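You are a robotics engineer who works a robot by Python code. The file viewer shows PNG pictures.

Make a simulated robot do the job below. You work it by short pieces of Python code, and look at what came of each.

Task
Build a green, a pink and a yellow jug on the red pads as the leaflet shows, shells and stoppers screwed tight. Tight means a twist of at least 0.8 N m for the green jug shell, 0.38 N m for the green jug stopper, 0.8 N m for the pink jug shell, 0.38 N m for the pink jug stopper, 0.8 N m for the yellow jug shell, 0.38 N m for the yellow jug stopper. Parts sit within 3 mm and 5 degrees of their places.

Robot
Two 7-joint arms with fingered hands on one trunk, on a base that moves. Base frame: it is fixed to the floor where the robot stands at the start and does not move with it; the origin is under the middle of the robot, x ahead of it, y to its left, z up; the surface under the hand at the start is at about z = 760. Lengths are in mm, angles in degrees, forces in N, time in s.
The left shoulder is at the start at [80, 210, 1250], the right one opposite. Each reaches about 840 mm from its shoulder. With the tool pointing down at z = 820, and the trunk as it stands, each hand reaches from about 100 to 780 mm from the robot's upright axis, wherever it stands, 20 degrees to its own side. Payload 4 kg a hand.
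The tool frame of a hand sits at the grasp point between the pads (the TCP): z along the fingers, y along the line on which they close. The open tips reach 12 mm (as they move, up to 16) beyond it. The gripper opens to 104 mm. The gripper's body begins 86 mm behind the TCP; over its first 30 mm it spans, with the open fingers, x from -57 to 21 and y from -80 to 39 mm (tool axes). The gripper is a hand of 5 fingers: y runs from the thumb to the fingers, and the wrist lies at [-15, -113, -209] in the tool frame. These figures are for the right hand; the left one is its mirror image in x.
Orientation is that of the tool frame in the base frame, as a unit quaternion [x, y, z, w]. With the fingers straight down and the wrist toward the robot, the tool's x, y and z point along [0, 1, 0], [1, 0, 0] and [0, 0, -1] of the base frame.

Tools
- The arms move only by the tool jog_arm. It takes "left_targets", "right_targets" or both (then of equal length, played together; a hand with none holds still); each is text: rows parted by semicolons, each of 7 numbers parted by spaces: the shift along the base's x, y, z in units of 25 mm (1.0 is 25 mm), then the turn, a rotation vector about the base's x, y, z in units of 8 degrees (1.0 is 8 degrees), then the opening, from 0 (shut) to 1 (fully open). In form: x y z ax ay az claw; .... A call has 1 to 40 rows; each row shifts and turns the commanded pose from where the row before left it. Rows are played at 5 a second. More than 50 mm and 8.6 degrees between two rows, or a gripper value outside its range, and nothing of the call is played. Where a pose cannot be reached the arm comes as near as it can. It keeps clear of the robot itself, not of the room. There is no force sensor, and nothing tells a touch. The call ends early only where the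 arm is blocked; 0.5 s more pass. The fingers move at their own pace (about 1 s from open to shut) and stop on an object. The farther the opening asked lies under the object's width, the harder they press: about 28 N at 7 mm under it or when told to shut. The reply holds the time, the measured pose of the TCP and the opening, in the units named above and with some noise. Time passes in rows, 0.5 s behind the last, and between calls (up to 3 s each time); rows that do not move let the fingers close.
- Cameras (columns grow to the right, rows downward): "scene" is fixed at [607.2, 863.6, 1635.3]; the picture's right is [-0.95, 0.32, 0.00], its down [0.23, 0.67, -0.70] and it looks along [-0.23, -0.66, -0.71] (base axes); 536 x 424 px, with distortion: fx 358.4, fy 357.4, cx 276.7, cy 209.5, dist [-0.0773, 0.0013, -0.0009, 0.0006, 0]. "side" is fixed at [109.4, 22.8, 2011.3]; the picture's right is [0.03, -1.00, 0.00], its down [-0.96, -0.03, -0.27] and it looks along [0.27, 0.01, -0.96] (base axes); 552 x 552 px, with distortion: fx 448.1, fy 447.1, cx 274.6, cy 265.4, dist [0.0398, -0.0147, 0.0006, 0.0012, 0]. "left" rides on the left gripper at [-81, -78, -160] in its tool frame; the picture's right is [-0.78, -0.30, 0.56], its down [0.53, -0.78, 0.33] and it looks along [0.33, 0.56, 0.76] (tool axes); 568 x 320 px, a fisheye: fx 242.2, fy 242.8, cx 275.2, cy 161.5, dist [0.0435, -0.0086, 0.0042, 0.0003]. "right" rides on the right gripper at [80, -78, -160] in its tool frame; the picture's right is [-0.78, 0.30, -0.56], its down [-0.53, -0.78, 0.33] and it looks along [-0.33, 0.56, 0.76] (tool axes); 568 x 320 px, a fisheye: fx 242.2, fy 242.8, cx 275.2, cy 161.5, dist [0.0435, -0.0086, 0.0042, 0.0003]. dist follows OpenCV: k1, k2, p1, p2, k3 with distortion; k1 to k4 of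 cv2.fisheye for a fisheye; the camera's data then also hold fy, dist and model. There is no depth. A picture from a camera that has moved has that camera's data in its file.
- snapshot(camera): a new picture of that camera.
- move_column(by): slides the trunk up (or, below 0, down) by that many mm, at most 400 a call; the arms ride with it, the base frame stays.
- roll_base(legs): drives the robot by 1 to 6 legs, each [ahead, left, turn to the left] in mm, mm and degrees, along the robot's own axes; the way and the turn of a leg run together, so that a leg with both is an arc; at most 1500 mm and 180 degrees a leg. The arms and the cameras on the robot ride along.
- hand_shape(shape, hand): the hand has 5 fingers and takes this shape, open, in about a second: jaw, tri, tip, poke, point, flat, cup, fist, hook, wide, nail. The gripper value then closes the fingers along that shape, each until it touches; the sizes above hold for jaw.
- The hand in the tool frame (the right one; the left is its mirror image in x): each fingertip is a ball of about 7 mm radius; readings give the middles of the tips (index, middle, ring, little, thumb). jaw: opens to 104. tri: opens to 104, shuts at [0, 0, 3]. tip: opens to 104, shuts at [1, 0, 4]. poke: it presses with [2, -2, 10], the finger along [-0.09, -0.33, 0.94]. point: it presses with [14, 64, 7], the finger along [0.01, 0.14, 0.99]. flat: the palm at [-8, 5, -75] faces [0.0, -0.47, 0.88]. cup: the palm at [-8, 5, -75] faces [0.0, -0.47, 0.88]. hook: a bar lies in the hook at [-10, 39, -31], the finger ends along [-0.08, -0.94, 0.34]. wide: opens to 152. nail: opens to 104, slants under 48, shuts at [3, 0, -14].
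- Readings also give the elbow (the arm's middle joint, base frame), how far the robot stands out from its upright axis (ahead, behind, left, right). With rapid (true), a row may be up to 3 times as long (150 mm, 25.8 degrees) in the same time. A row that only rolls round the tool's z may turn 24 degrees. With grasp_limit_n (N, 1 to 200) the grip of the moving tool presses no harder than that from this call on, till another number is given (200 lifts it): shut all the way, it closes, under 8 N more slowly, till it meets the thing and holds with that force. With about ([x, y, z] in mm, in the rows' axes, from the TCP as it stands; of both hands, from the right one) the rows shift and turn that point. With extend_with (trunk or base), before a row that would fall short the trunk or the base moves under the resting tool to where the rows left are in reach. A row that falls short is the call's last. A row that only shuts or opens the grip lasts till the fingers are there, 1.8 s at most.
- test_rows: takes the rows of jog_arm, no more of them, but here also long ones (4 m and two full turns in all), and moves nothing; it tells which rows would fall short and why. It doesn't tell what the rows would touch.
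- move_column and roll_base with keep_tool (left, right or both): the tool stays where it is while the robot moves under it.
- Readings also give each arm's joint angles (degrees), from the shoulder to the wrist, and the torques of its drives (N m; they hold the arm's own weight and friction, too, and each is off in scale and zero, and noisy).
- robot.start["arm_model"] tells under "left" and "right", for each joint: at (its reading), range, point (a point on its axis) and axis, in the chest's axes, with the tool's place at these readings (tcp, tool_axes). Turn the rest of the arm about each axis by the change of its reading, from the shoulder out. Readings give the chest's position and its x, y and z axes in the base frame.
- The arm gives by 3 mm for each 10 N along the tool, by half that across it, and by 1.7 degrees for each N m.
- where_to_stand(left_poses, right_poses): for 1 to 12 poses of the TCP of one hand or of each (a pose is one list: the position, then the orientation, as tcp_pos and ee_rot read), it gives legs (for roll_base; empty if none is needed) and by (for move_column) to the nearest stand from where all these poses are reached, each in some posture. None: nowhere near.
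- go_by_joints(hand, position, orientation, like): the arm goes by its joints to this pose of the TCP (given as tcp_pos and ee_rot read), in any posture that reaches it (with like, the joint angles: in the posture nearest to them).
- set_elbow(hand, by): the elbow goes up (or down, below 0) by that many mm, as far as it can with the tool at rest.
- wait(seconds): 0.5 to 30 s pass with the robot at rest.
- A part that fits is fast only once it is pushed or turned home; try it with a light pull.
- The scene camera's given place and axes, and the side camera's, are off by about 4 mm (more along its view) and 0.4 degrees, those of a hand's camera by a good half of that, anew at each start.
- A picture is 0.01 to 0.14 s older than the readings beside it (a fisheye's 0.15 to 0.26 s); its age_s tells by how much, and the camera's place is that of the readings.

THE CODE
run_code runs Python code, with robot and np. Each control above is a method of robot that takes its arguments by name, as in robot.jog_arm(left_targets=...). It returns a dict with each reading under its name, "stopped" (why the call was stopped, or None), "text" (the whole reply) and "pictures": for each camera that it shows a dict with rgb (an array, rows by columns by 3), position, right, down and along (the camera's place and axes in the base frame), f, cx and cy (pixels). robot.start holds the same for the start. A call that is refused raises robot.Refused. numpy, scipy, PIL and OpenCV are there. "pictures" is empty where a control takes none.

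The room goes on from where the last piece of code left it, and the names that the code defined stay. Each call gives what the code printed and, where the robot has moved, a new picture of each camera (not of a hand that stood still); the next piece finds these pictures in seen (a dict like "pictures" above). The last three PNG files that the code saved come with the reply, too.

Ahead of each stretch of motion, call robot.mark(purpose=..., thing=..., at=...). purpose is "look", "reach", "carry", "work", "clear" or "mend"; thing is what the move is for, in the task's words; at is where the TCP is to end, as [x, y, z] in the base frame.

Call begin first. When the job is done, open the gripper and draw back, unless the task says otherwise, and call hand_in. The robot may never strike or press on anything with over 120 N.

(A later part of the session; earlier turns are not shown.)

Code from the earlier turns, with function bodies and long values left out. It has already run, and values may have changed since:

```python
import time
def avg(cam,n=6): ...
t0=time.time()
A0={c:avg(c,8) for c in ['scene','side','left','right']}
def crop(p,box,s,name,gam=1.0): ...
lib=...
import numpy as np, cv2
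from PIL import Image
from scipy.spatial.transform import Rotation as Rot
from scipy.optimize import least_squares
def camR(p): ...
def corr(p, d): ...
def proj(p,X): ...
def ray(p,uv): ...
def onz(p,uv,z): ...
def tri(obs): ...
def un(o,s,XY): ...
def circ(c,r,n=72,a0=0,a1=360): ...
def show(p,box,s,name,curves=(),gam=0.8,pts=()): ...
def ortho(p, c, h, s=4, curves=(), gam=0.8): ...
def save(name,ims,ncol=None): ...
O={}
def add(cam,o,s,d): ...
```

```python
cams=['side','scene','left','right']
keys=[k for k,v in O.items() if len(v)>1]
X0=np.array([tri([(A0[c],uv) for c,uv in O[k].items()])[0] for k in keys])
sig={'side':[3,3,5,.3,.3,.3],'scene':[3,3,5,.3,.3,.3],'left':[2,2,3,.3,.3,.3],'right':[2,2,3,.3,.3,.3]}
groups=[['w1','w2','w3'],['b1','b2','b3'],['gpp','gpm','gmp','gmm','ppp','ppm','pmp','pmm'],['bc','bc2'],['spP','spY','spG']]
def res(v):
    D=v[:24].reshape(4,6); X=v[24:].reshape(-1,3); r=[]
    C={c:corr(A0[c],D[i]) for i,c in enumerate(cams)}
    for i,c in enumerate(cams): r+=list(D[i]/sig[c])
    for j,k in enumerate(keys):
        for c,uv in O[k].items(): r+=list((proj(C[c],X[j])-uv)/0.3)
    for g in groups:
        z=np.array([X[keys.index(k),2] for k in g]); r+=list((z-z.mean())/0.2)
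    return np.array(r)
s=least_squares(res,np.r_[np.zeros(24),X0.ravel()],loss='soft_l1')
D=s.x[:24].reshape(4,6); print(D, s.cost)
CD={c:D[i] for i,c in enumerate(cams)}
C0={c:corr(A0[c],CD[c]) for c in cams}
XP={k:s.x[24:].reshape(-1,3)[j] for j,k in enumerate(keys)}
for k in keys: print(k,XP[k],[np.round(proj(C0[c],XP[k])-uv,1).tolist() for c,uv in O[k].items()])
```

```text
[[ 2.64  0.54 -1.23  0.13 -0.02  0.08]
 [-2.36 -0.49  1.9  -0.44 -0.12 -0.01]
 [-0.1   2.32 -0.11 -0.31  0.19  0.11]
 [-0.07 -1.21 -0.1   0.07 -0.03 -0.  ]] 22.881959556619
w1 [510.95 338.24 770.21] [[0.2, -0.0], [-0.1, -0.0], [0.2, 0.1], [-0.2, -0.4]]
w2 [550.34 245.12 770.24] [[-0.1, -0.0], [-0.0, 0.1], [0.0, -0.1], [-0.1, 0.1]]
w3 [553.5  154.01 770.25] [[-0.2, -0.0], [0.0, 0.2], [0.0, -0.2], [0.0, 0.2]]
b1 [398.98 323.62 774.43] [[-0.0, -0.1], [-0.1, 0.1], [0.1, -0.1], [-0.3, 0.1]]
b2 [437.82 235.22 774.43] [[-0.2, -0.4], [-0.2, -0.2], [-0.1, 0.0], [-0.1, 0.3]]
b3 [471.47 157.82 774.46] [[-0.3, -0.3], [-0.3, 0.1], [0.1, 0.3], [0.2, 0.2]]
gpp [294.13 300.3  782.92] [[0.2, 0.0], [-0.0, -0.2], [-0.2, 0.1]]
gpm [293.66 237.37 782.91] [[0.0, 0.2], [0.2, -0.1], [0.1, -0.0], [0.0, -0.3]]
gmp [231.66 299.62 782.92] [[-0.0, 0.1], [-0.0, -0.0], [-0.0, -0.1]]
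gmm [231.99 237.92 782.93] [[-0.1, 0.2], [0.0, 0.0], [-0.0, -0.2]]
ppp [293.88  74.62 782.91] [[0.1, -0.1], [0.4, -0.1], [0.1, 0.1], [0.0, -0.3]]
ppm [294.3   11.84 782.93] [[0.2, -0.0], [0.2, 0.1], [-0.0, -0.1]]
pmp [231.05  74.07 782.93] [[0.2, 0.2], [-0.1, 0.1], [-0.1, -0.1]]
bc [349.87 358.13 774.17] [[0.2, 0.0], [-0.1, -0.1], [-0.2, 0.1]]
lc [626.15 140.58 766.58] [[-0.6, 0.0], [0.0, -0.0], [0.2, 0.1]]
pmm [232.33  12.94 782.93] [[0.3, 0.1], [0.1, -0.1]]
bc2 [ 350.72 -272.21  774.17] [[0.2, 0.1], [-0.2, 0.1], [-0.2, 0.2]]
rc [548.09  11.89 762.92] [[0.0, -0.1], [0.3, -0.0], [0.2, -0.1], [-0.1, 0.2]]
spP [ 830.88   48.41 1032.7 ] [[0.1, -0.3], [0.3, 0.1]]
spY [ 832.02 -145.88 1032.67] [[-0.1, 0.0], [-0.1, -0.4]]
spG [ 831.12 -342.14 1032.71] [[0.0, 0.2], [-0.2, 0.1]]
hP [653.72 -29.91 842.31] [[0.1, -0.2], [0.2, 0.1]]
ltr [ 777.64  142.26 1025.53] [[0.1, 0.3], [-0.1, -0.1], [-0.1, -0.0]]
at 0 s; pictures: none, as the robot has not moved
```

```python
# rough base centres from boss tops
B={'P':{'side':un((80,190),6,(241,269)),'scene':un((190,170),6,(405,1003)),'left':un((290,110),5,(181,589))},
   'G':{'side':un((80,190),6,(212,574)),'scene':un((190,170),6,(737,885)),'left':un((290,110),5,(325,891))}}
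for k,v in B.items(): print(k,tri([(C0[c],uv) for c,uv in v.items()]))
print(onz(C0['scene'],un((190,170),6,(1046,790)),785))
ims=[]
for cen in [(521,468,783),(385,455,783)]:
    for c in ['side','scene','left']:
        ims.append(ortho(C0[c],cen,80,3))
save('a.png',ims,3)
ims=[]
for cen in [XP['w1'],XP['b1']]:
    for c in cams:
        ims.append(ortho(C0[c],cen,40,4,gam=0.6))
save('b.png',ims,4)
ims=[]
for c in cams:
    ims.append(ortho(C0[c],(262.8,268.8,783),90,3))
save('c.png',ims,2)
```

```text
P (array([532.48, 481.7 , 787.2 ]), [[-0.3, 0.3], [-0.1, -0.0], [0.1, -0.4]])
G (array([382.34, 475.99, 786.23]), [[0.1, 0.2], [-0.0, -0.1], [-0.2, -0.1]])
[234.52 478.31 785.  ]
at 0 s; pictures: a.png, b.png, c.png
```

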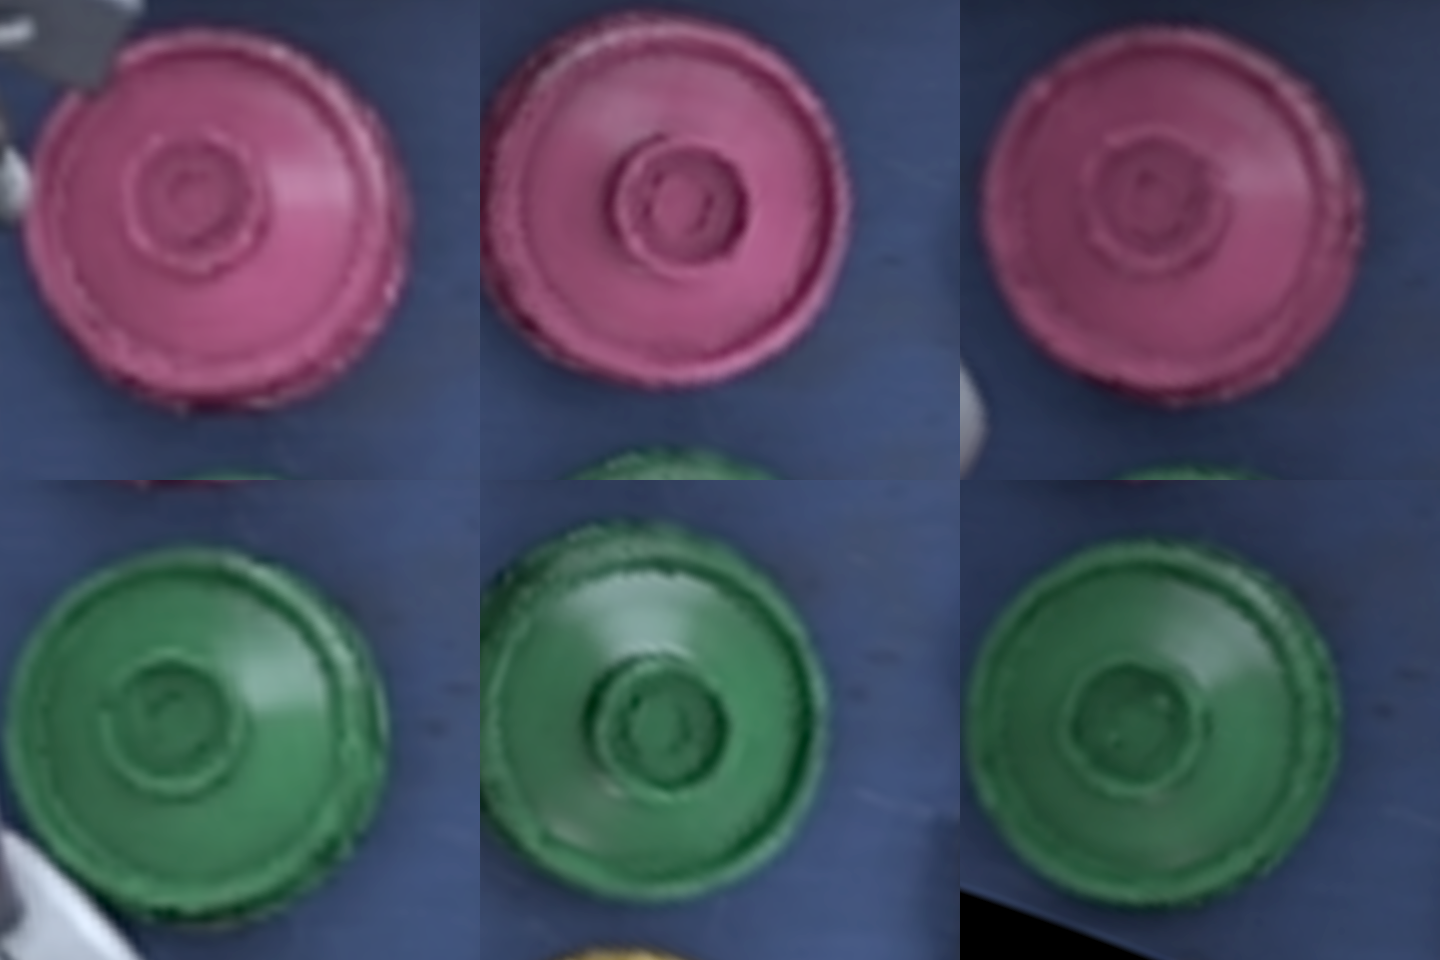

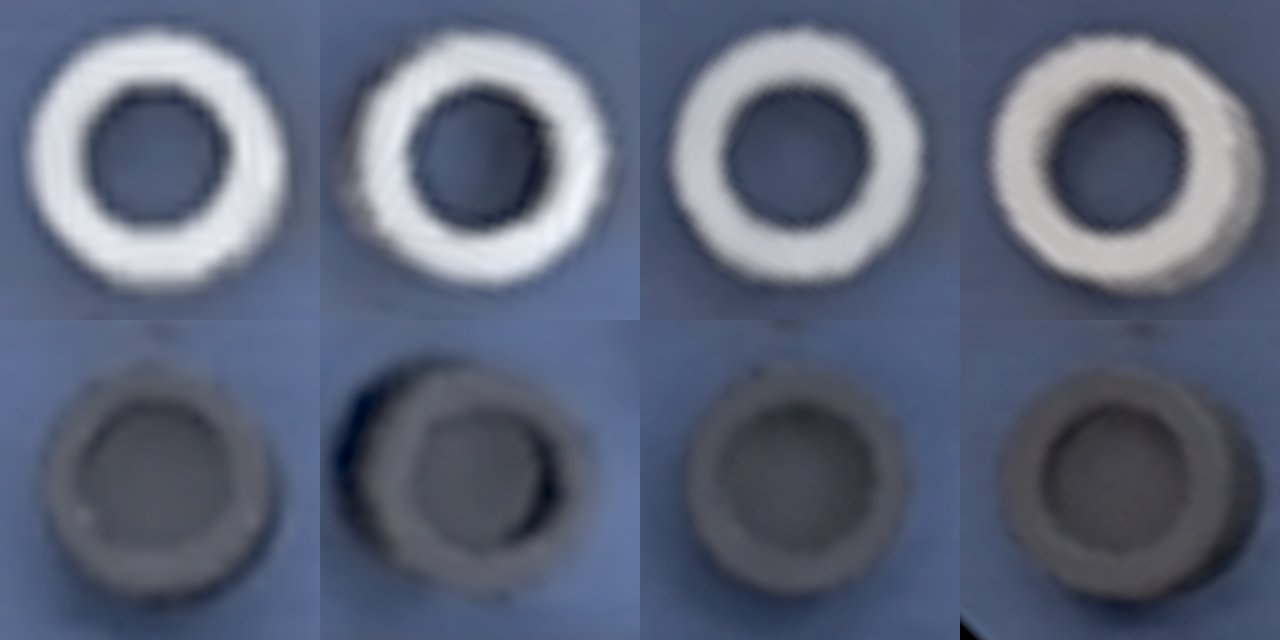

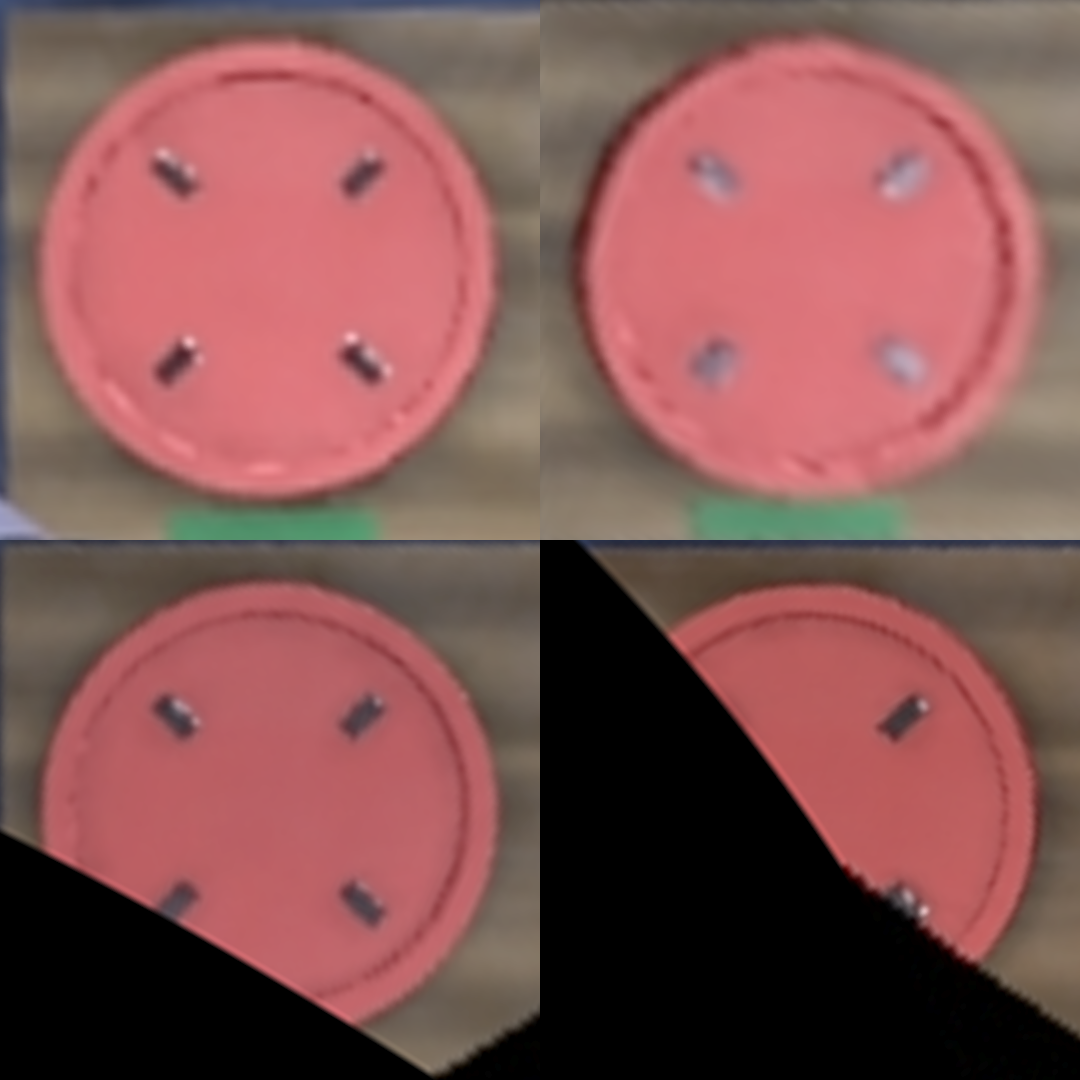

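```python
def side_view(p,c,hw,z0,z1,s=3,curves=(),gam=0.8):
    # virtual perspective picture looking at the axis through c, upright
    cen=np.array([c[0],c[1],(z0+z1)/2]); a=cen-p['position']; dist=np.linalg.norm(a); a/=dist
    r=np.cross(a,[0,0,1.]); r/=np.linalg.norm(r); d=np.cross(a,r)
    hh=max(hw*abs(a[2])+(z1-z0)/2*np.hypot(a[0],a[1])+10,30)
    gx=(np.arange(int(2*hw*s))+.5)/s-hw; gy=(np.arange(int(2*hh*s))+.5)/s-hh
    X=cen+gx[None,:,None]*r+gy[:,None,None]*d
    uv=proj(p,X).astype(np.float32); im=cv2.remap(p['rgb'],uv[...,0],uv[...,1],cv2.INTER_CUBIC)
    im=np.ascontiguousarray((255*(im/255.)**gam).astype(np.uint8))
    cols=[(0,255,255),(255,255,0),(0,255,0),(255,0,0),(255,255,255),(0,0,255)]
    for i,C in enumerate(curves):
        v=np.asarray(C,float).reshape(-1,3)-p['position']; v=v*(dist/(v@a))[:,None]
        for x,y in zip(v@r,v@d): cv2.circle(im,(int(round((x+hw)*s-.5)),int(round((y+hh)*s-.5))),1,cols[i%6],-1)
    return im
ims=[]
for cen in [(532.5,481.7),(382.3,476),(234,478)]:
    cur=[circ((*cen,787),23),circ((*cen,780),58),circ((*cen,760),62)]
    ims.append(side_view(C0['scene'],cen,80,760,790,3.5,cur))
for cen in [(532.5,481.7),(382.3,476),(234,478)]:
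    ims.append(side_view(C0['scene'],cen,80,760,790,3.5))
save('a.png',ims,3)
# flask tops
F={'f1':{'right':un((0,90),4,(1001,369)),'scene':un((90,80),6,(742,416))},
   'f2':{'side':un((250,85),5,(614,714)),'scene':un((90,80),6,(690,268))},
   'f3':{'side':un((250,85),5,(926,722)),'scene':un((90,80),6,(645,141))},
   'sP':{'side':un((250,85),5,(181,194)),'scene':un((90,80),6,(228,508)),'right':(285.5,36)},
   'sY':{'side':un((250,85),5,(575,200)),'scene':un((90,80),6,(215,284))},
   'sG':{'side':un((250,85),5,(973,208)),'scene':un((90,80),6,(199,112))},
   'tP':{'side':un((80,190),6,(1134,436)),'left':un((290,110),5,(1094,193)),'right':un((0,90),4,(607,427))},
   'tY':{'side':un((250,85),5,(880,1081)),'scene':un((90,80),6,(878,331))},
   'tG':{'side':un((250,85),5,(905,1344)),'scene':un((90,80),6,(1073,291))}}
for k,v in F.items(): print(k,tri([(C0[c],uv) for c,uv in v.items()]))
```

```text
f1 (array([504.24, -57.6 , 973.68]), [[0.5, -0.2], [0.2, 0.1]])
f2 (array([ 504.75, -207.68,  973.59]), [[-0.1, 0.2], [-0.2, -0.1]])
f3 (array([ 504.7 , -359.36,  973.67]), [[-0.1, 0.2], [-0.2, -0.1]])
sP (array([ 750.6 ,   14.48, 1036.11]), [[-0.9, -0.2], [-0.6, -0.8], [-0.6, 1.4]])
sY (array([ 751.22, -181.99, 1033.83]), [[-0.2, 0.7], [-0.5, -0.2]])
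sG (array([ 754.18, -378.03, 1031.79]), [[-0.0, 0.1], [-0.0, -0.0]])
tP (array([462.5 ,  48.8 , 785.45]), [[-0.0, 0.1], [-0.0, -0.1], [0.0, -0.0]])
tY (array([ 364.74, -389.74,  783.83]), [[0.0, -0.0], [0.0, 0.0]])
tG (array([ 221.17, -393.64,  783.65]), [[-0.0, 0.1], [-0.0, -0.0]])
at 0 s; pictures: a.png
```

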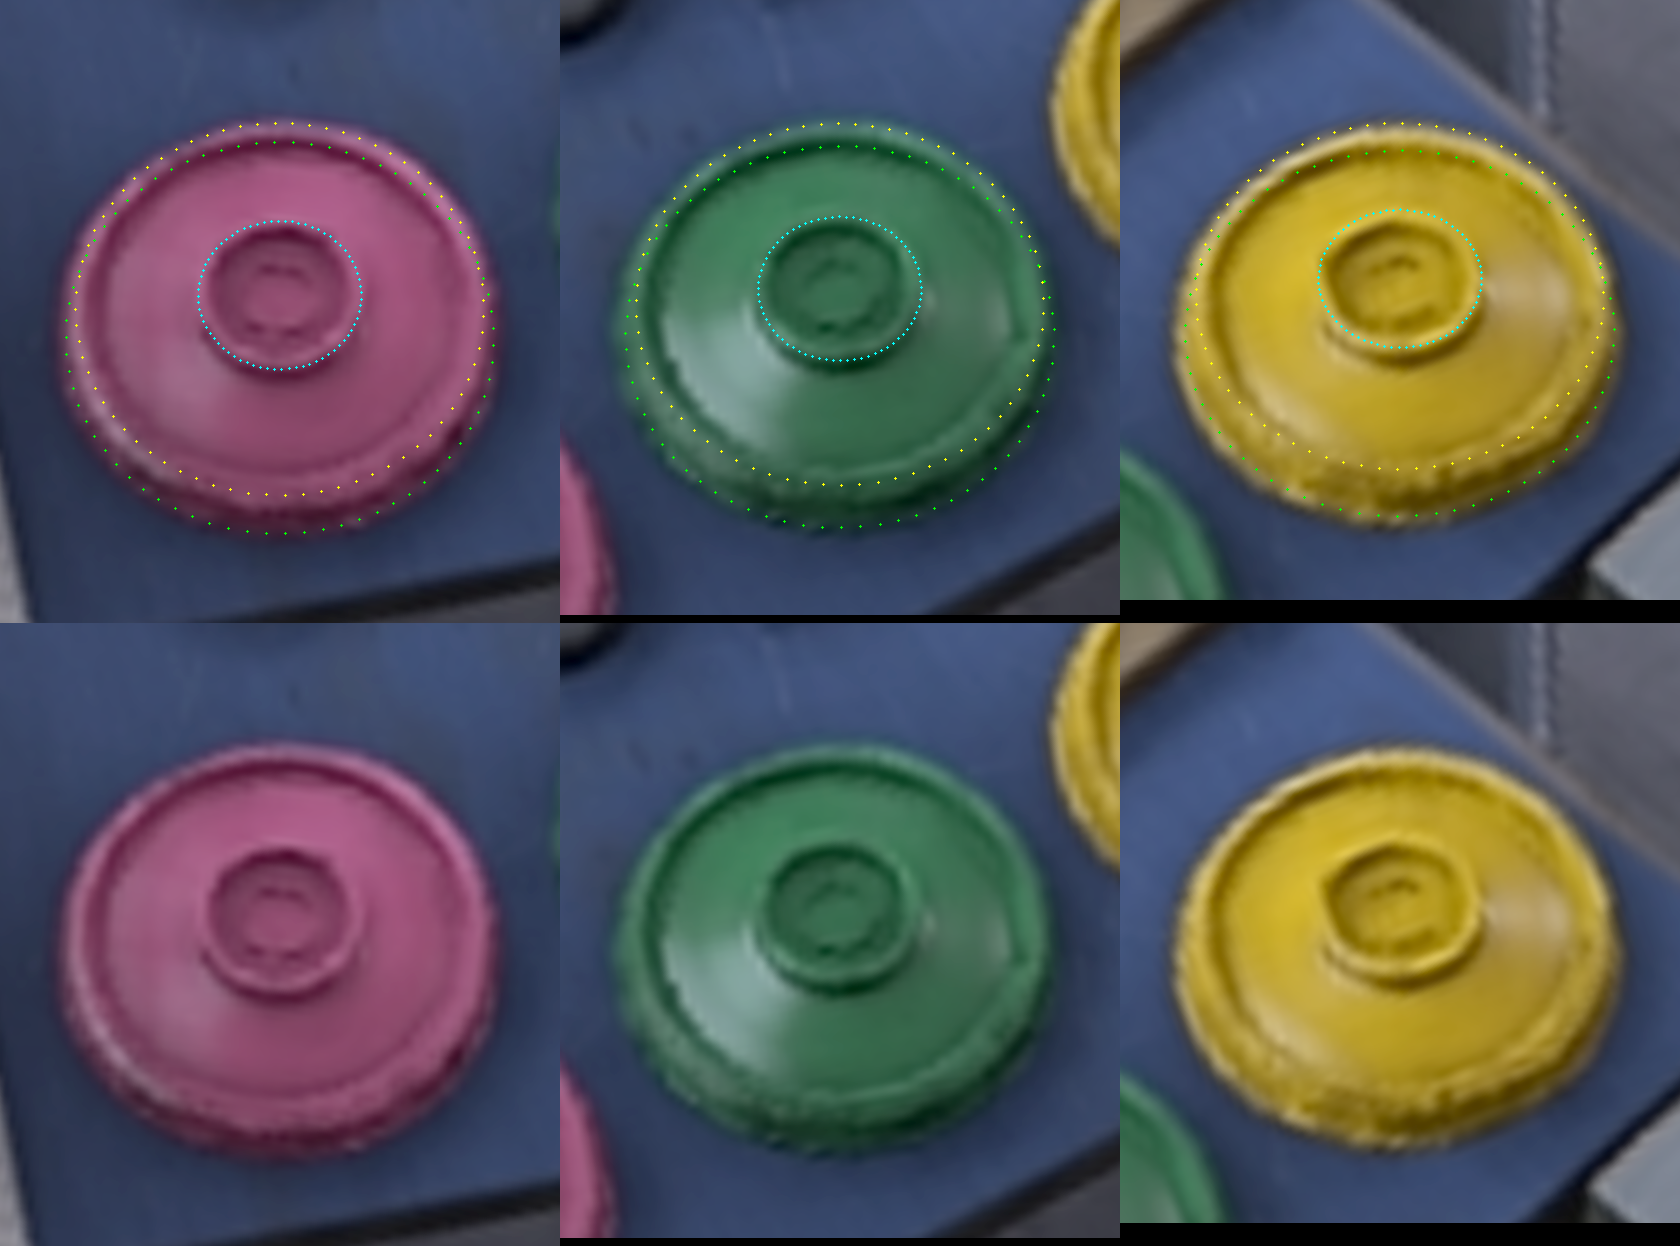

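```python
ims=[]
for c,cen in [('side',(504.7,-359.4)),('side',(504.7,-207.7)),('scene',(504.2,-57.6)),('right',(504.2,-57.6))]:
    cur=[circ((*cen,973.7),24),circ((*cen,920),48),circ((*cen,780),48)]
    ims.append(side_view(C0[c],cen,70,760,980,3,cur))
save('a.png',ims)
ims=[]
for c,cen in [('side',(752,14.5)),('scene',(752,14.5)),('right',(752,14.5)),('left',(752,14.5))]:
    cur=[circ((*cen,1033),50),circ((*cen,965),52),circ((*cen,850),68),circ((*cen,760),64)]
    ims.append(side_view(C0[c],cen,140,760,1040,2,cur))
save('b.png',ims,2)
ims=[]
for c,cen in [('side',(364.7,-389.7)),('scene',(364.7,-389.7)),('scene',(221.2,-393.6)),('side',(221.2,-393.6)),('left',(462.5,48.8)),('right',(462.5,48.8))]:
    cur=[circ((*cen,785),45),circ((*cen,760),32)]
    ims.append(side_view(C0[c],cen,60,760,800,4,cur))
save('c.png',ims,3)
```

```text
at 0 s; pictures: a.png, b.png, c.png
```

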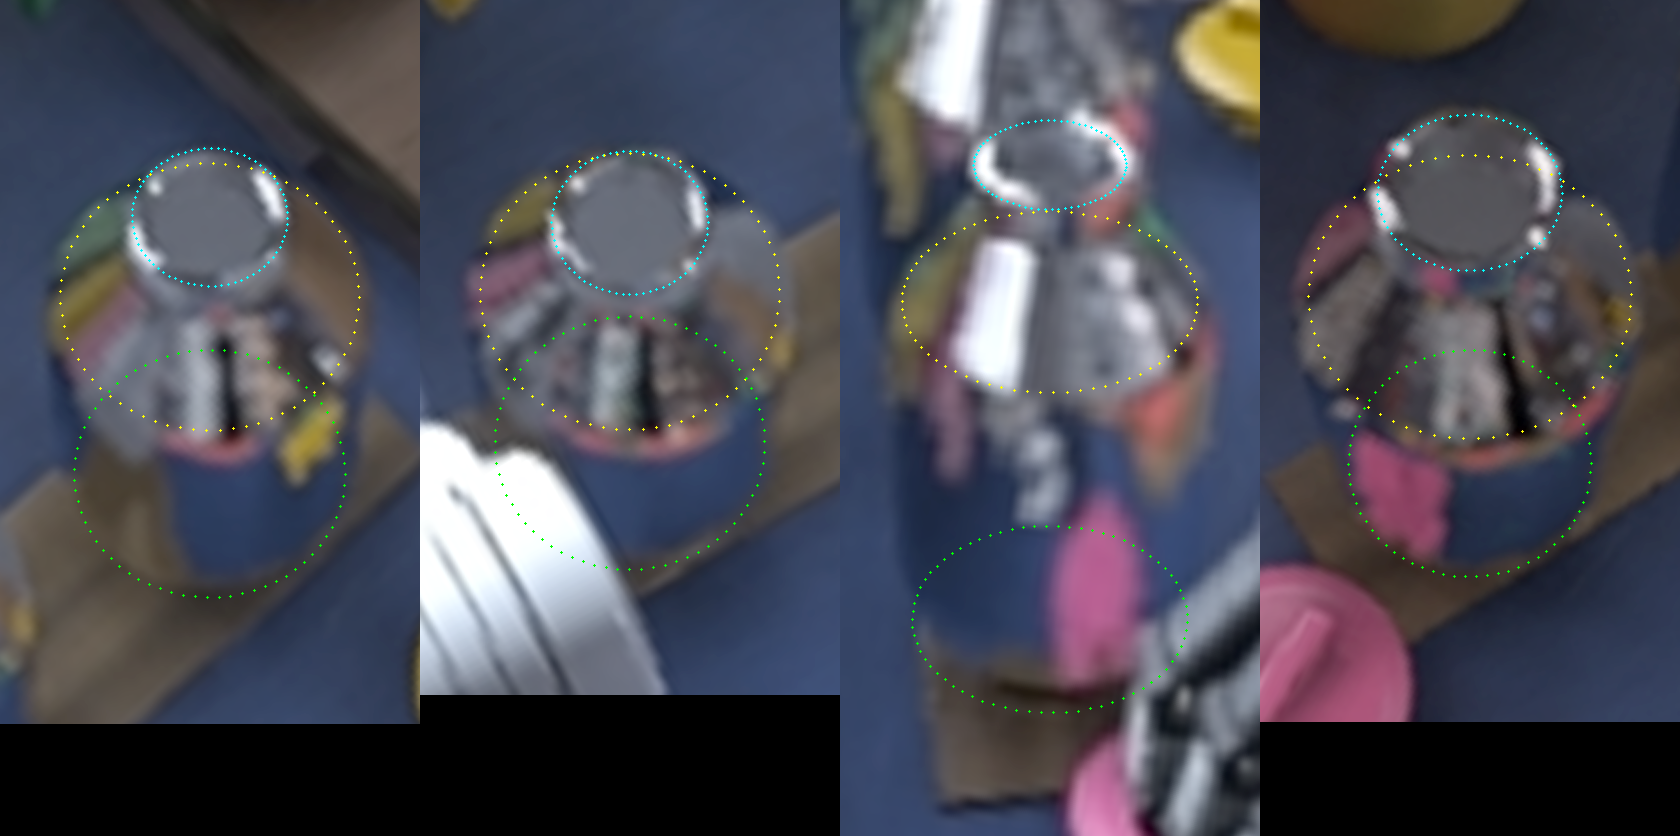

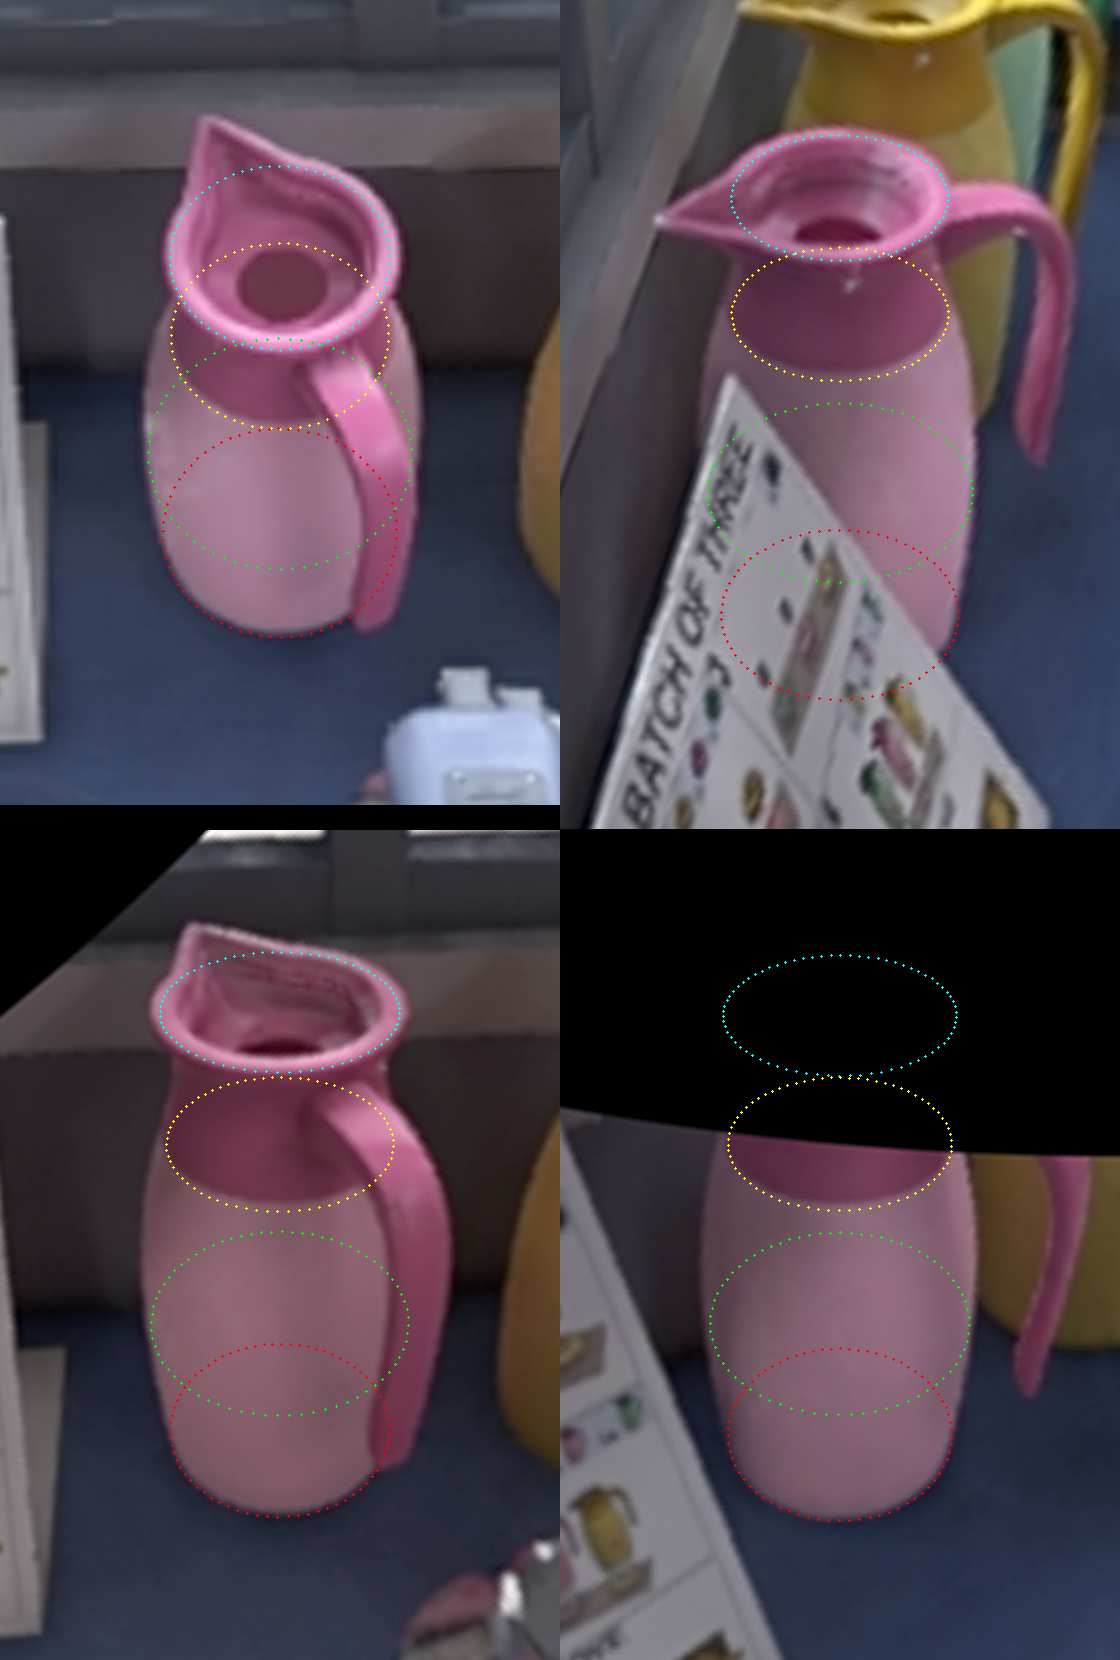

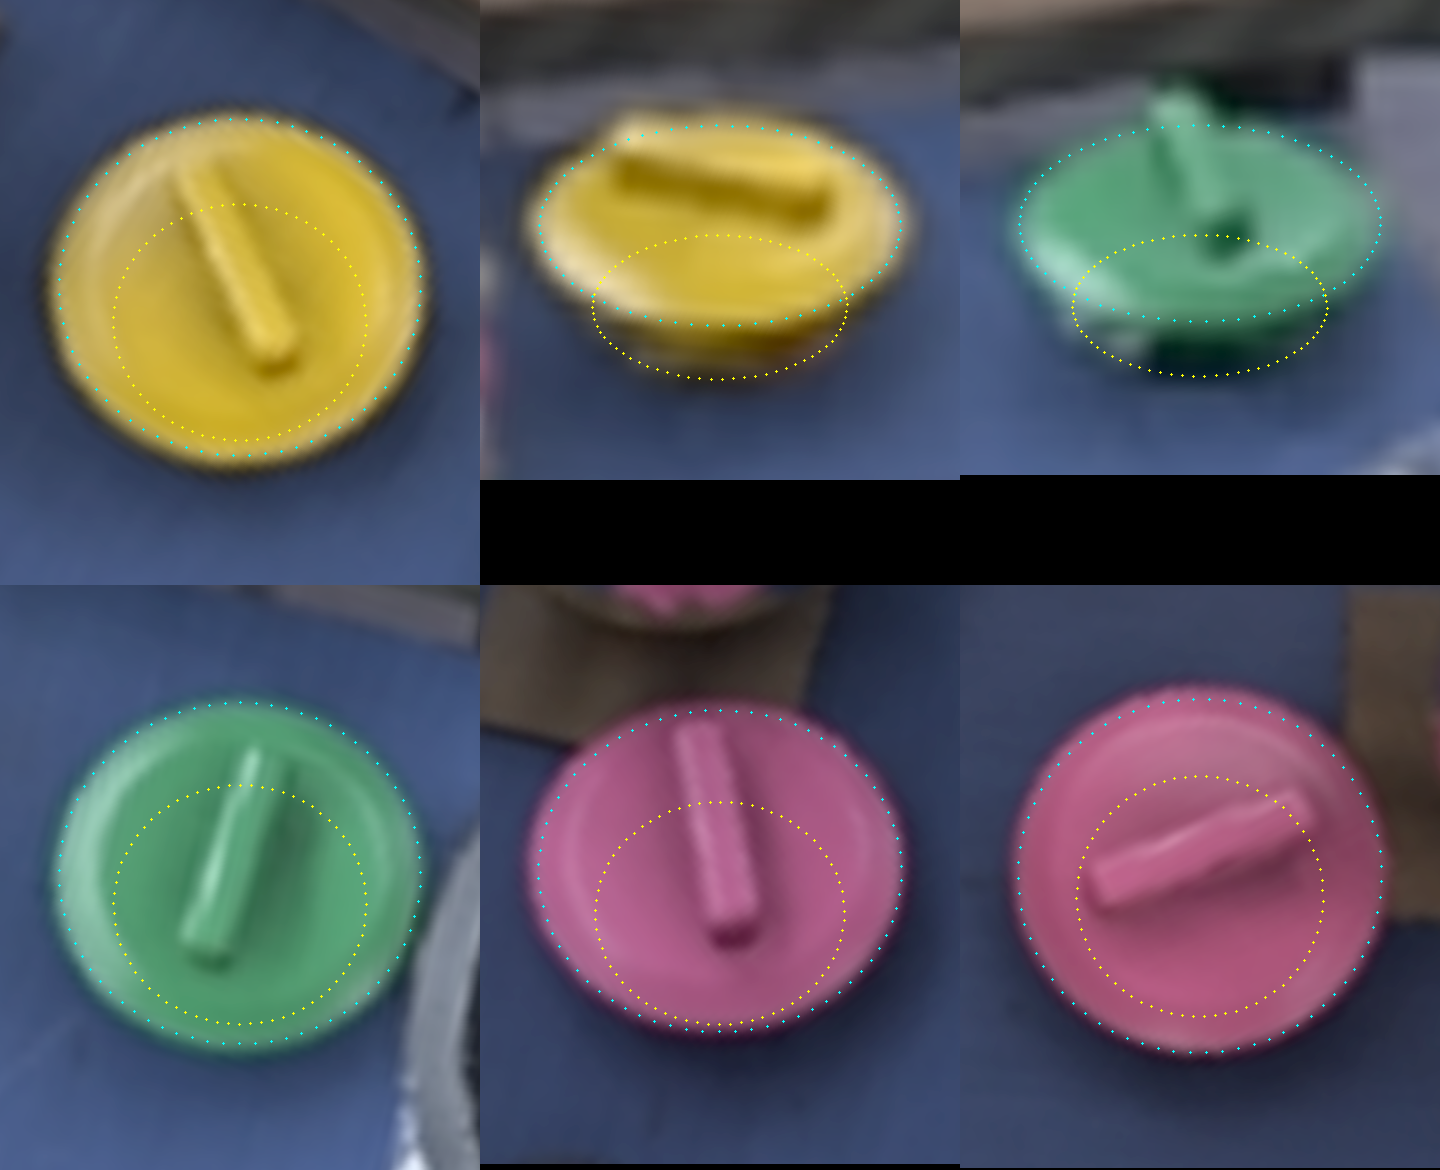

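```python
AM=robot.start['arm_model']
def fk(h,q,chest=(0,0,1250.)):
    m=AM[h]; R=np.eye(3); t=np.zeros(3); pts=[];axs=[]
    for i in range(7):
        a=np.array(m['axis'][i]); a/=np.linalg.norm(a); p=np.array(m['point'][i])
        pts.append(R@p+t+chest); axs.append(R@a)
        Ri=Rot.from_rotvec(a*np.radians(q[i]-m['at'][i])).as_matrix()
        t=R@(p-Ri@p)+t; R=R@Ri
    T=np.array(m['tool_axes']).T
    return R@np.array(m['tcp'])+t+chest, R@T, np.array(pts), np.array(axs)
R0=np.array([[0,1,0],[1,0,0],[0,0,-1.]])
def Rz(a): return Rot.from_euler('z',a,degrees=True).as_matrix()
def RY(psi,tilt=0):
    # tilt>0: fingers lean away from the wrist (tool z towards tool +y)
    return Rz(psi)@Rot.from_euler('y',-tilt,degrees=True).as_matrix()@R0
def ik(h,pos,R,q0,chest=(0,0,1250.),it=60):
    q=np.array(q0,float); lo,hi=np.array(AM[h]['range']).T; chest=np.array(chest,float)
    for k in range(it):
        p,Rc,pts,axs=fk(h,q,chest); e=np.r_[(pos-p)/300,Rot.from_matrix(R@Rc.T).as_rotvec()]
        if np.linalg.norm(e)<5e-4: break
        J=np.r_[np.cross(axs,p-pts).T/300,axs.T]; w=np.ones(7)
        for _ in range(3):
            Jw=J*w; dq=w*(Jw.T@np.linalg.solve(Jw@Jw.T+1e-4*np.eye(6),e))
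            bad=((q<=lo+1e-6)&(dq<0))|((q>=hi-1e-6)&(dq>0))
            if not bad.any(): break
            w[bad]=0
        dq=np.degrees(dq); dq*=min(1,10/np.abs(dq).max()); q=np.clip(q+dq,lo,hi)
    return q,np.linalg.norm(e)
PAD={'G':np.array([262.8,268.8]),'P':np.array([262.9,43.4]),'Y':np.array([263.,-182.])}
def yawrange(h,pos,cz,cx=0):
    q,e=ik(h,np.array(pos,float),RY(0),AM[h]['at'],(cx,0,cz),200)
    if e>2e-3: return None
    out=[]
    for sg in (-1,1):
        qq=q.copy(); a=0
        while abs(a)<360:
            q2,e=ik(h,np.array(pos,float),RY(a+sg*10),qq,(cx,0,cz))
            if e>2e-3 or np.abs(q2-qq).max()>50: break
            qq=q2; a+=sg*10
        out.append(a)
    return out
for h in ['left','right']:
  for k in PAD:
    print(h,k,[(cz,z,yawrange(h,(*PAD[k],z),cz)) for z in (800,1045) for cz in (1250,1440)])
print(robot.test_rows(left_targets="0 0 -10 0 0 0 1")['text'])
```

```text
left G [(1250, 800, [-80, 150]), (1440, 800, [-240, 140]), (1250, 1045, None), (1440, 1045, [-60, 150])]
left P [(1250, 800, [-310, 190]), (1440, 800, [-250, 130]), (1250, 1045, [-290, 40]), (1440, 1045, [-310, 190])]
left Y [(1250, 800, [-180, 100]), (1440, 800, [-110, 10]), (1250, 1045, [-260, 80]), (1440, 1045, [-250, 120])]
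right G [(1250, 800, [-40, 160]), (1440, 800, None), (1250, 1045, [-60, 190]), (1440, 1045, [-50, 170])]
right P [(1250, 800, [-160, 280]), (1440, 800, [-100, 190]), (1250, 1045, [-10, 180]), (1440, 1045, [-50, 280])]
right Y [(1250, 800, [-170, 150]), (1440, 800, [-230, 120]), (1250, 1045, None), (1440, 1045, [-170, 140])]
every row is in reach
left fingertips at the last pose, as now bent (base frame): [[527.0, 387.0, 897.0], [528.0, 404.0, 896.0], [529.0, 421.0, 900.0], [526.0, 436.0, 919.0], [410.0, 393.0, 898.0]]
at 0 s; pictures: scene, side
```

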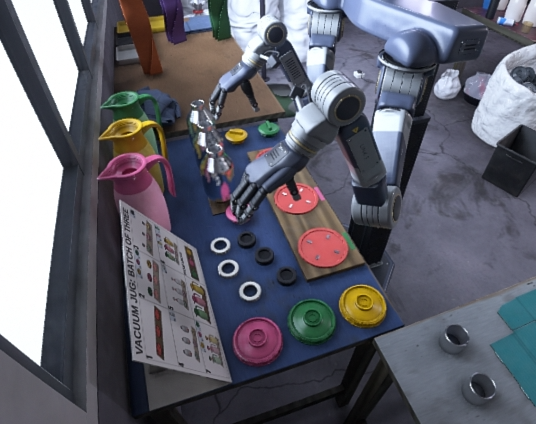

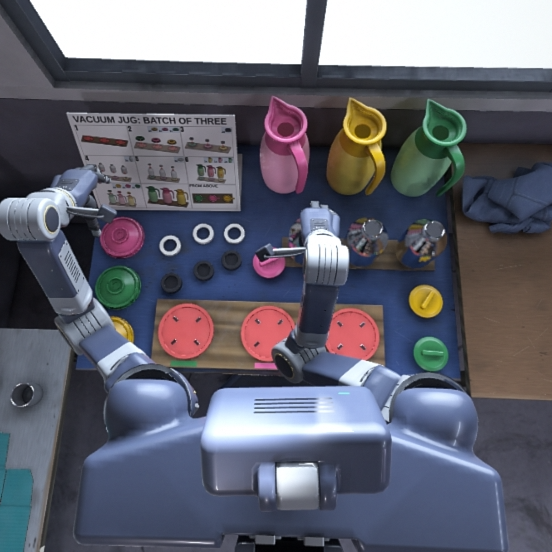

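```python
r=robot.snapshot(camera='side'); print(r['text'][:600]); print(r.keys())
def pose_of(r,h): return np.array(r[h+'_tcp_pos'],float),Rot.from_quat(r[h+'_ee_rot']).as_matrix()
def psi_of(R): 
    M=R@R0.T; return np.degrees(np.arctan2(M[1,0]-M[0,1],M[0,0]+M[1,1]))
cmd={}
for h in ['left','right']:
    p,R=pose_of(robot.start,h); cmd[h]=dict(p=p,psi=0.0,g=1.0,tl=np.zeros(2))
def Rof(psi,tl=(0,0)): return Rot.from_rotvec(np.radians([tl[0],tl[1],0])).as_matrix()@RY(psi)
def vec(h): c=cmd[h]; return np.r_[c['p'],c['psi'],c['g'],c['tl']]
def plan(h,wps,v=40,w=7.5,blend=40,n=None,ease=2.0,start=None):
    # wps: list of (pos,psi,grip[,tilt]); None keeps the value. Returns states, one per row
    V=[vec(h) if start is None else np.array(start)]
    for wp in wps:
        a=V[-1].copy()
        if wp[0] is not None: a[:3]=wp[0]
        if len(wp)>1 and wp[1] is not None: a[3]=wp[1]
        if len(wp)>2 and wp[2] is not None: a[4]=wp[2]
        if len(wp)>3 and wp[3] is not None: a[5:7]=wp[3]
        V.append(a)
    V=np.array(V); pts=[V[0]]
    for i in range(1,len(V)-1):
        l0=np.linalg.norm(V[i,:3]-V[i-1,:3])+1e-9; l1=np.linalg.norm(V[i+1,:3]-V[i,:3])+1e-9
        a=V[i]+(V[i-1]-V[i])*min(blend/l0,.5); b=V[i]+(V[i+1]-V[i])*min(blend/l1,.5)
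        for t in np.linspace(0,1,15): pts.append((1-t)**2*a+2*t*(1-t)*V[i]+t*t*b)
    pts.append(V[-1]); pts=np.array(pts); d=np.diff(pts,axis=0)
    c=np.maximum(np.linalg.norm(d[:,:3],axis=1)/v,np.sqrt(d[:,3]**2+d[:,5]**2+d[:,6]**2)/w)+1e-6
    S=np.r_[0,np.cumsum(c)]; N=n or max(1,int(np.ceil(S[-1]+min(ease,S[-1]*1.0))))
    t=(np.arange(N)+.5); e=max(min(ease,N/2),1e-6); sp=np.minimum(1,np.minimum(t,N-t)/e); u=np.cumsum(sp)/sp.sum()*S[-1]
    return np.array([np.interp(u,S,pts[:,k]) for k in range(7)]).T
def rows(h,S):
    prev=vec(h); out=[]
    for s in S:
        rv=np.degrees(Rot.from_matrix(Rof(s[3],s[5:7])@Rof(prev[3],prev[5:7]).T).as_rotvec())/8
        out.append(' '.join('%.5f'%x for x in np.r_[(s[:3]-prev[:3])/25,rv,np.clip(s[4],0,1)])); prev=s
    return '; '.join(out)
def pad_to(S,n): return np.r_[S,np.repeat(S[-1:],n-len(S),0)]
LOG=[]
def state(r,hs=('left','right'),more=False):
    for h in hs:
        p,R=pose_of(r,h); c=cmd[h]; e=np.degrees(Rot.from_matrix(R@Rof(c['psi'],c['tl']).T).as_rotvec())
        print(h,'t',r['t'],'pos',p,'cmd',c['p'],'dpos',p-c['p'],'psi %.1f'%c['psi'],'drot',e,'w',r[h+'_grip_width'],'elb',r[h+'_elbow'])
        if more: print('   tips',r[h+'_fingertips'],'\n   q',r[h+'_joint angles'],'tq',r[h+'_joint torques'],'chest',r['chest position'])
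def run(L=None,Rr=None,test=False,quiet=False,more=False,**kw):
    global last
    Ss={h:np.array(S) for h,S in (('left',L),('right',Rr)) if S is not None}
    n=max(len(S) for S in Ss.values()); Ss={h:pad_to(S,n) for h,S in Ss.items()}
    if test:
        if n>40:
            idx=np.unique(np.round(np.linspace(0,n-1,40)).astype(int)); Ss={h:S[idx] for h,S in Ss.items()}
        t=robot.test_rows(**{h+'_targets':rows(h,S) for h,S in Ss.items()})['text']
        print(n,'rows:',' | '.join(l for l in t.split('\n') if 'fingertips' not in l)); return t
    for i in range(0,n,40):
        r=robot.jog_arm(**{h+'_targets':rows(h,S[i:i+40]) for h,S in Ss.items()},**kw)
        for h,S in Ss.items():
            s=S[i:i+40][-1]; cmd[h]=dict(p=s[:3].copy(),psi=s[3],g=s[4],tl=s[5:7].copy())
        last=r; LOG.append((r['t'],{h:vec(h) for h in cmd},{k:v for k,v in r.items() if k not in('pictures','text')}))
        if r['stopped']:
            print('STOPPED',r['stopped']); print(r['text']); raise RuntimeError('stopped')
    extra=[l for l in r['text'].split('\n') if not any(l.startswith(k) for k in ('t:','left_','right_','trunk travel','robot x','stands out','chest '))]
    if extra: print(extra)
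    if not quiet: state(r,Ss.keys(),more)
    return r
L=plan('left',[((382.3,476,850),-75,1.0)])
Rr=plan('right',[((440,-400,1098),35,0.8)])
run(L,Rr,test=True)
for tgt in [(*PAD['G'],800),(*PAD['P'],800),(*PAD['Y'],800)]:
    run(plan('left',[((382.3,476,850),-75,1.0),((382.3,476,770),),((382.3,476,850),),((tgt[0],tgt[1],850),),(tgt,)]),test=True)
```

```text
taken
dict_keys(['stopped', 'text', 'taken', 'pictures'])
13 rows: every row is in reach
22 rows: every row is in reach
27 rows: every row is in reach
33 rows: left hand would fall short: row 29, 30, 31 (row 29: the arm would meet the other arm; short by 21.0 mm and 0.0 degrees; the last pose is in reach with the trunk moved by 100.0 mm; with extend_with the robot looks for a place from which the rows are in reach)
at 0 s; pictures: scene, side
```

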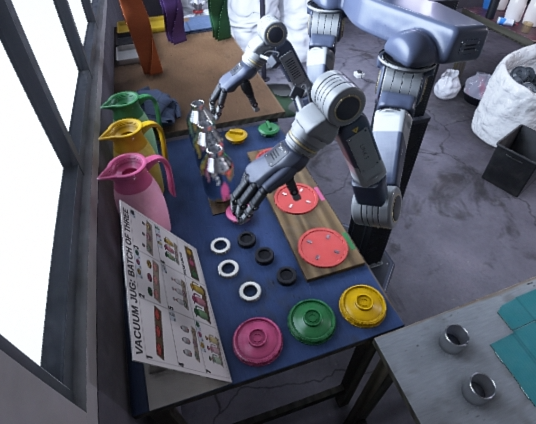

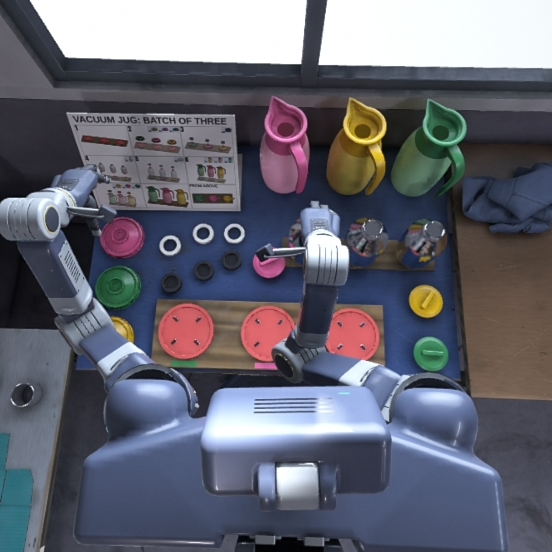

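```python
robot.mark(purpose="reach",thing="green jug base",at=[382,476,772])
r=robot.hand_shape(shape='wide',hand='left'); print(r['left_fingertips'],r['left_grip_width'])
L=plan('left',[((382.3,476,860),-75,1.0)],n=14)
Rr=plan('right',[((440,-400,1098),35,0.8)],n=14)
r=run(L,Rr,more=True)
```

```text
[[-6.3, 81.2, -13.4], [10.5, 81.8, -12.6], [27.9, 79.8, -12.8], [45.0, 73.5, -34.1], [1.5, -83.9, -13.4]] 149.8
["left joints allow a turn about the tool's z of: [80.0, -200.0]", "right joints allow a turn about the tool's z of: [250.0, -80.0]"]
left t 4.8 pos [380.5 476.7 861.9] cmd [382.3 476.  860. ] dpos [-1.8  0.7  1.9] psi -75.0 drot [-0.11 -0.01 -0.18] w 151.9 elb [118.9, 417.2, 1040.0]
   tips [[-6.1, 81.6, -15.8], [10.5, 83.1, -12.5], [28.1, 84.3, -17.7], [45.9, 77.8, -38.0], [0.1, -84.0, -14.4]] 
   q [76.0, 47.6, -48.7, 57.6, 69.4, -105.1, -105.9] tq [-0.33, 12.32, 2.84, 4.54, 0.77, -0.23, 0.01] chest [4.2, 0.9, 1252.1]
right t 4.8 pos [ 439.1 -402.2 1097.6] cmd [ 440. -400. 1098.] dpos [-0.9 -2.2 -0.4] psi 35.0 drot [ 0.05 -0.15 -0.03] w 82.2 elb [374.5, -180.3, 1301.7]
   tips [[5.8, 49.1, 3.8], [-11.3, 48.6, 4.1], [-27.2, 50.0, -0.4], [-42.4, 45.9, -14.0], [-0.9, -49.8, 3.1]] 
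   q [-1.9, 99.5, 87.7, 92.3, -67.4, -112.2, -118.7] tq [0.61, 11.99, -4.22, -0.12, 0.81, -0.45, -0.03] chest [4.2, 0.9, 1252.1]
at 5 s; pictures: scene, right, left, side
```

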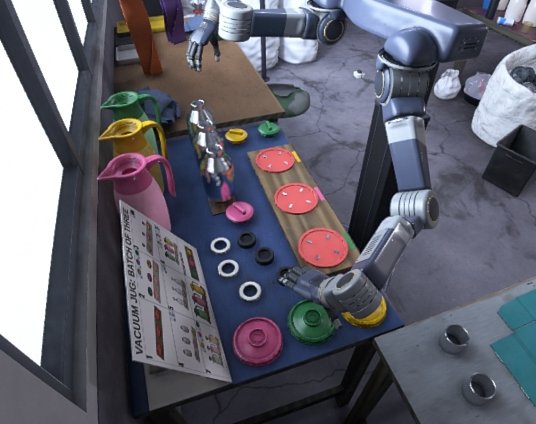

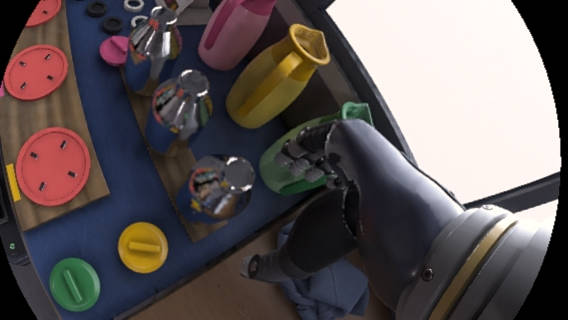

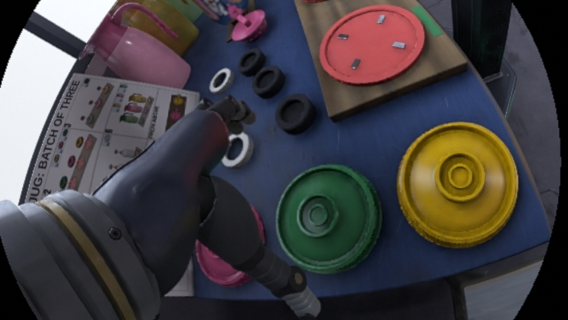

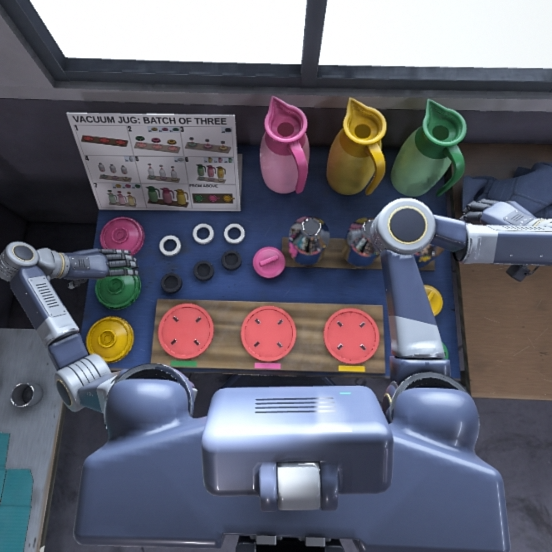

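```python
for i in range(5):
    r=robot.snapshot(camera='left'); p=r['pictures']['left']; print(p['position'],np.round(p['along'],4).tolist(),p['age_s'])
A1={c:avg(c,6) for c in cams}
C1={c:corr(A1[c],CD[c]) for c in cams}
cur=[circ((382.3,476,787),23),circ((382.3,476,779),60),circ((382.3,476,760),63),circ((233,478,787),23),circ((233,478,779),60),circ((233,478,760),63)]
show(C1['left'],(260,110,540,290),6,'a.png',cur,0.7)
show(C1['left'],(190,0,480,180),6,'b.png',[circ((*PAD['G'],783),76),circ(XP['b1'],27.5),circ(XP['w2'],31)],0.6)
show(C1['right'],(0,20,300,320),4,'c.png',[circ((*PAD['Y'],783),76),circ((*PAD['P'],783),76),circ((504.7,-359.4,973.7),25),circ((504.7,-207.7,973.7),25),circ((364.7,-389.7,785),47),circ((221.2,-393.6,785),47)],0.7)
```

```text
[ 283.3  531.9 1021. ] [0.4679, -0.4541, -0.7582] 0.183
[ 283.3  531.9 1021. ] [0.4679, -0.4541, -0.7582] 0.183
[ 283.3  531.9 1021. ] [0.4679, -0.4541, -0.7582] 0.183
[ 283.3  531.9 1021. ] [0.4679, -0.4541, -0.7582] 0.183
[ 283.3  531.9 1021. ] [0.4679, -0.4541, -0.7582] 0.183
at 5 s; pictures: a.png, b.png, c.png
```

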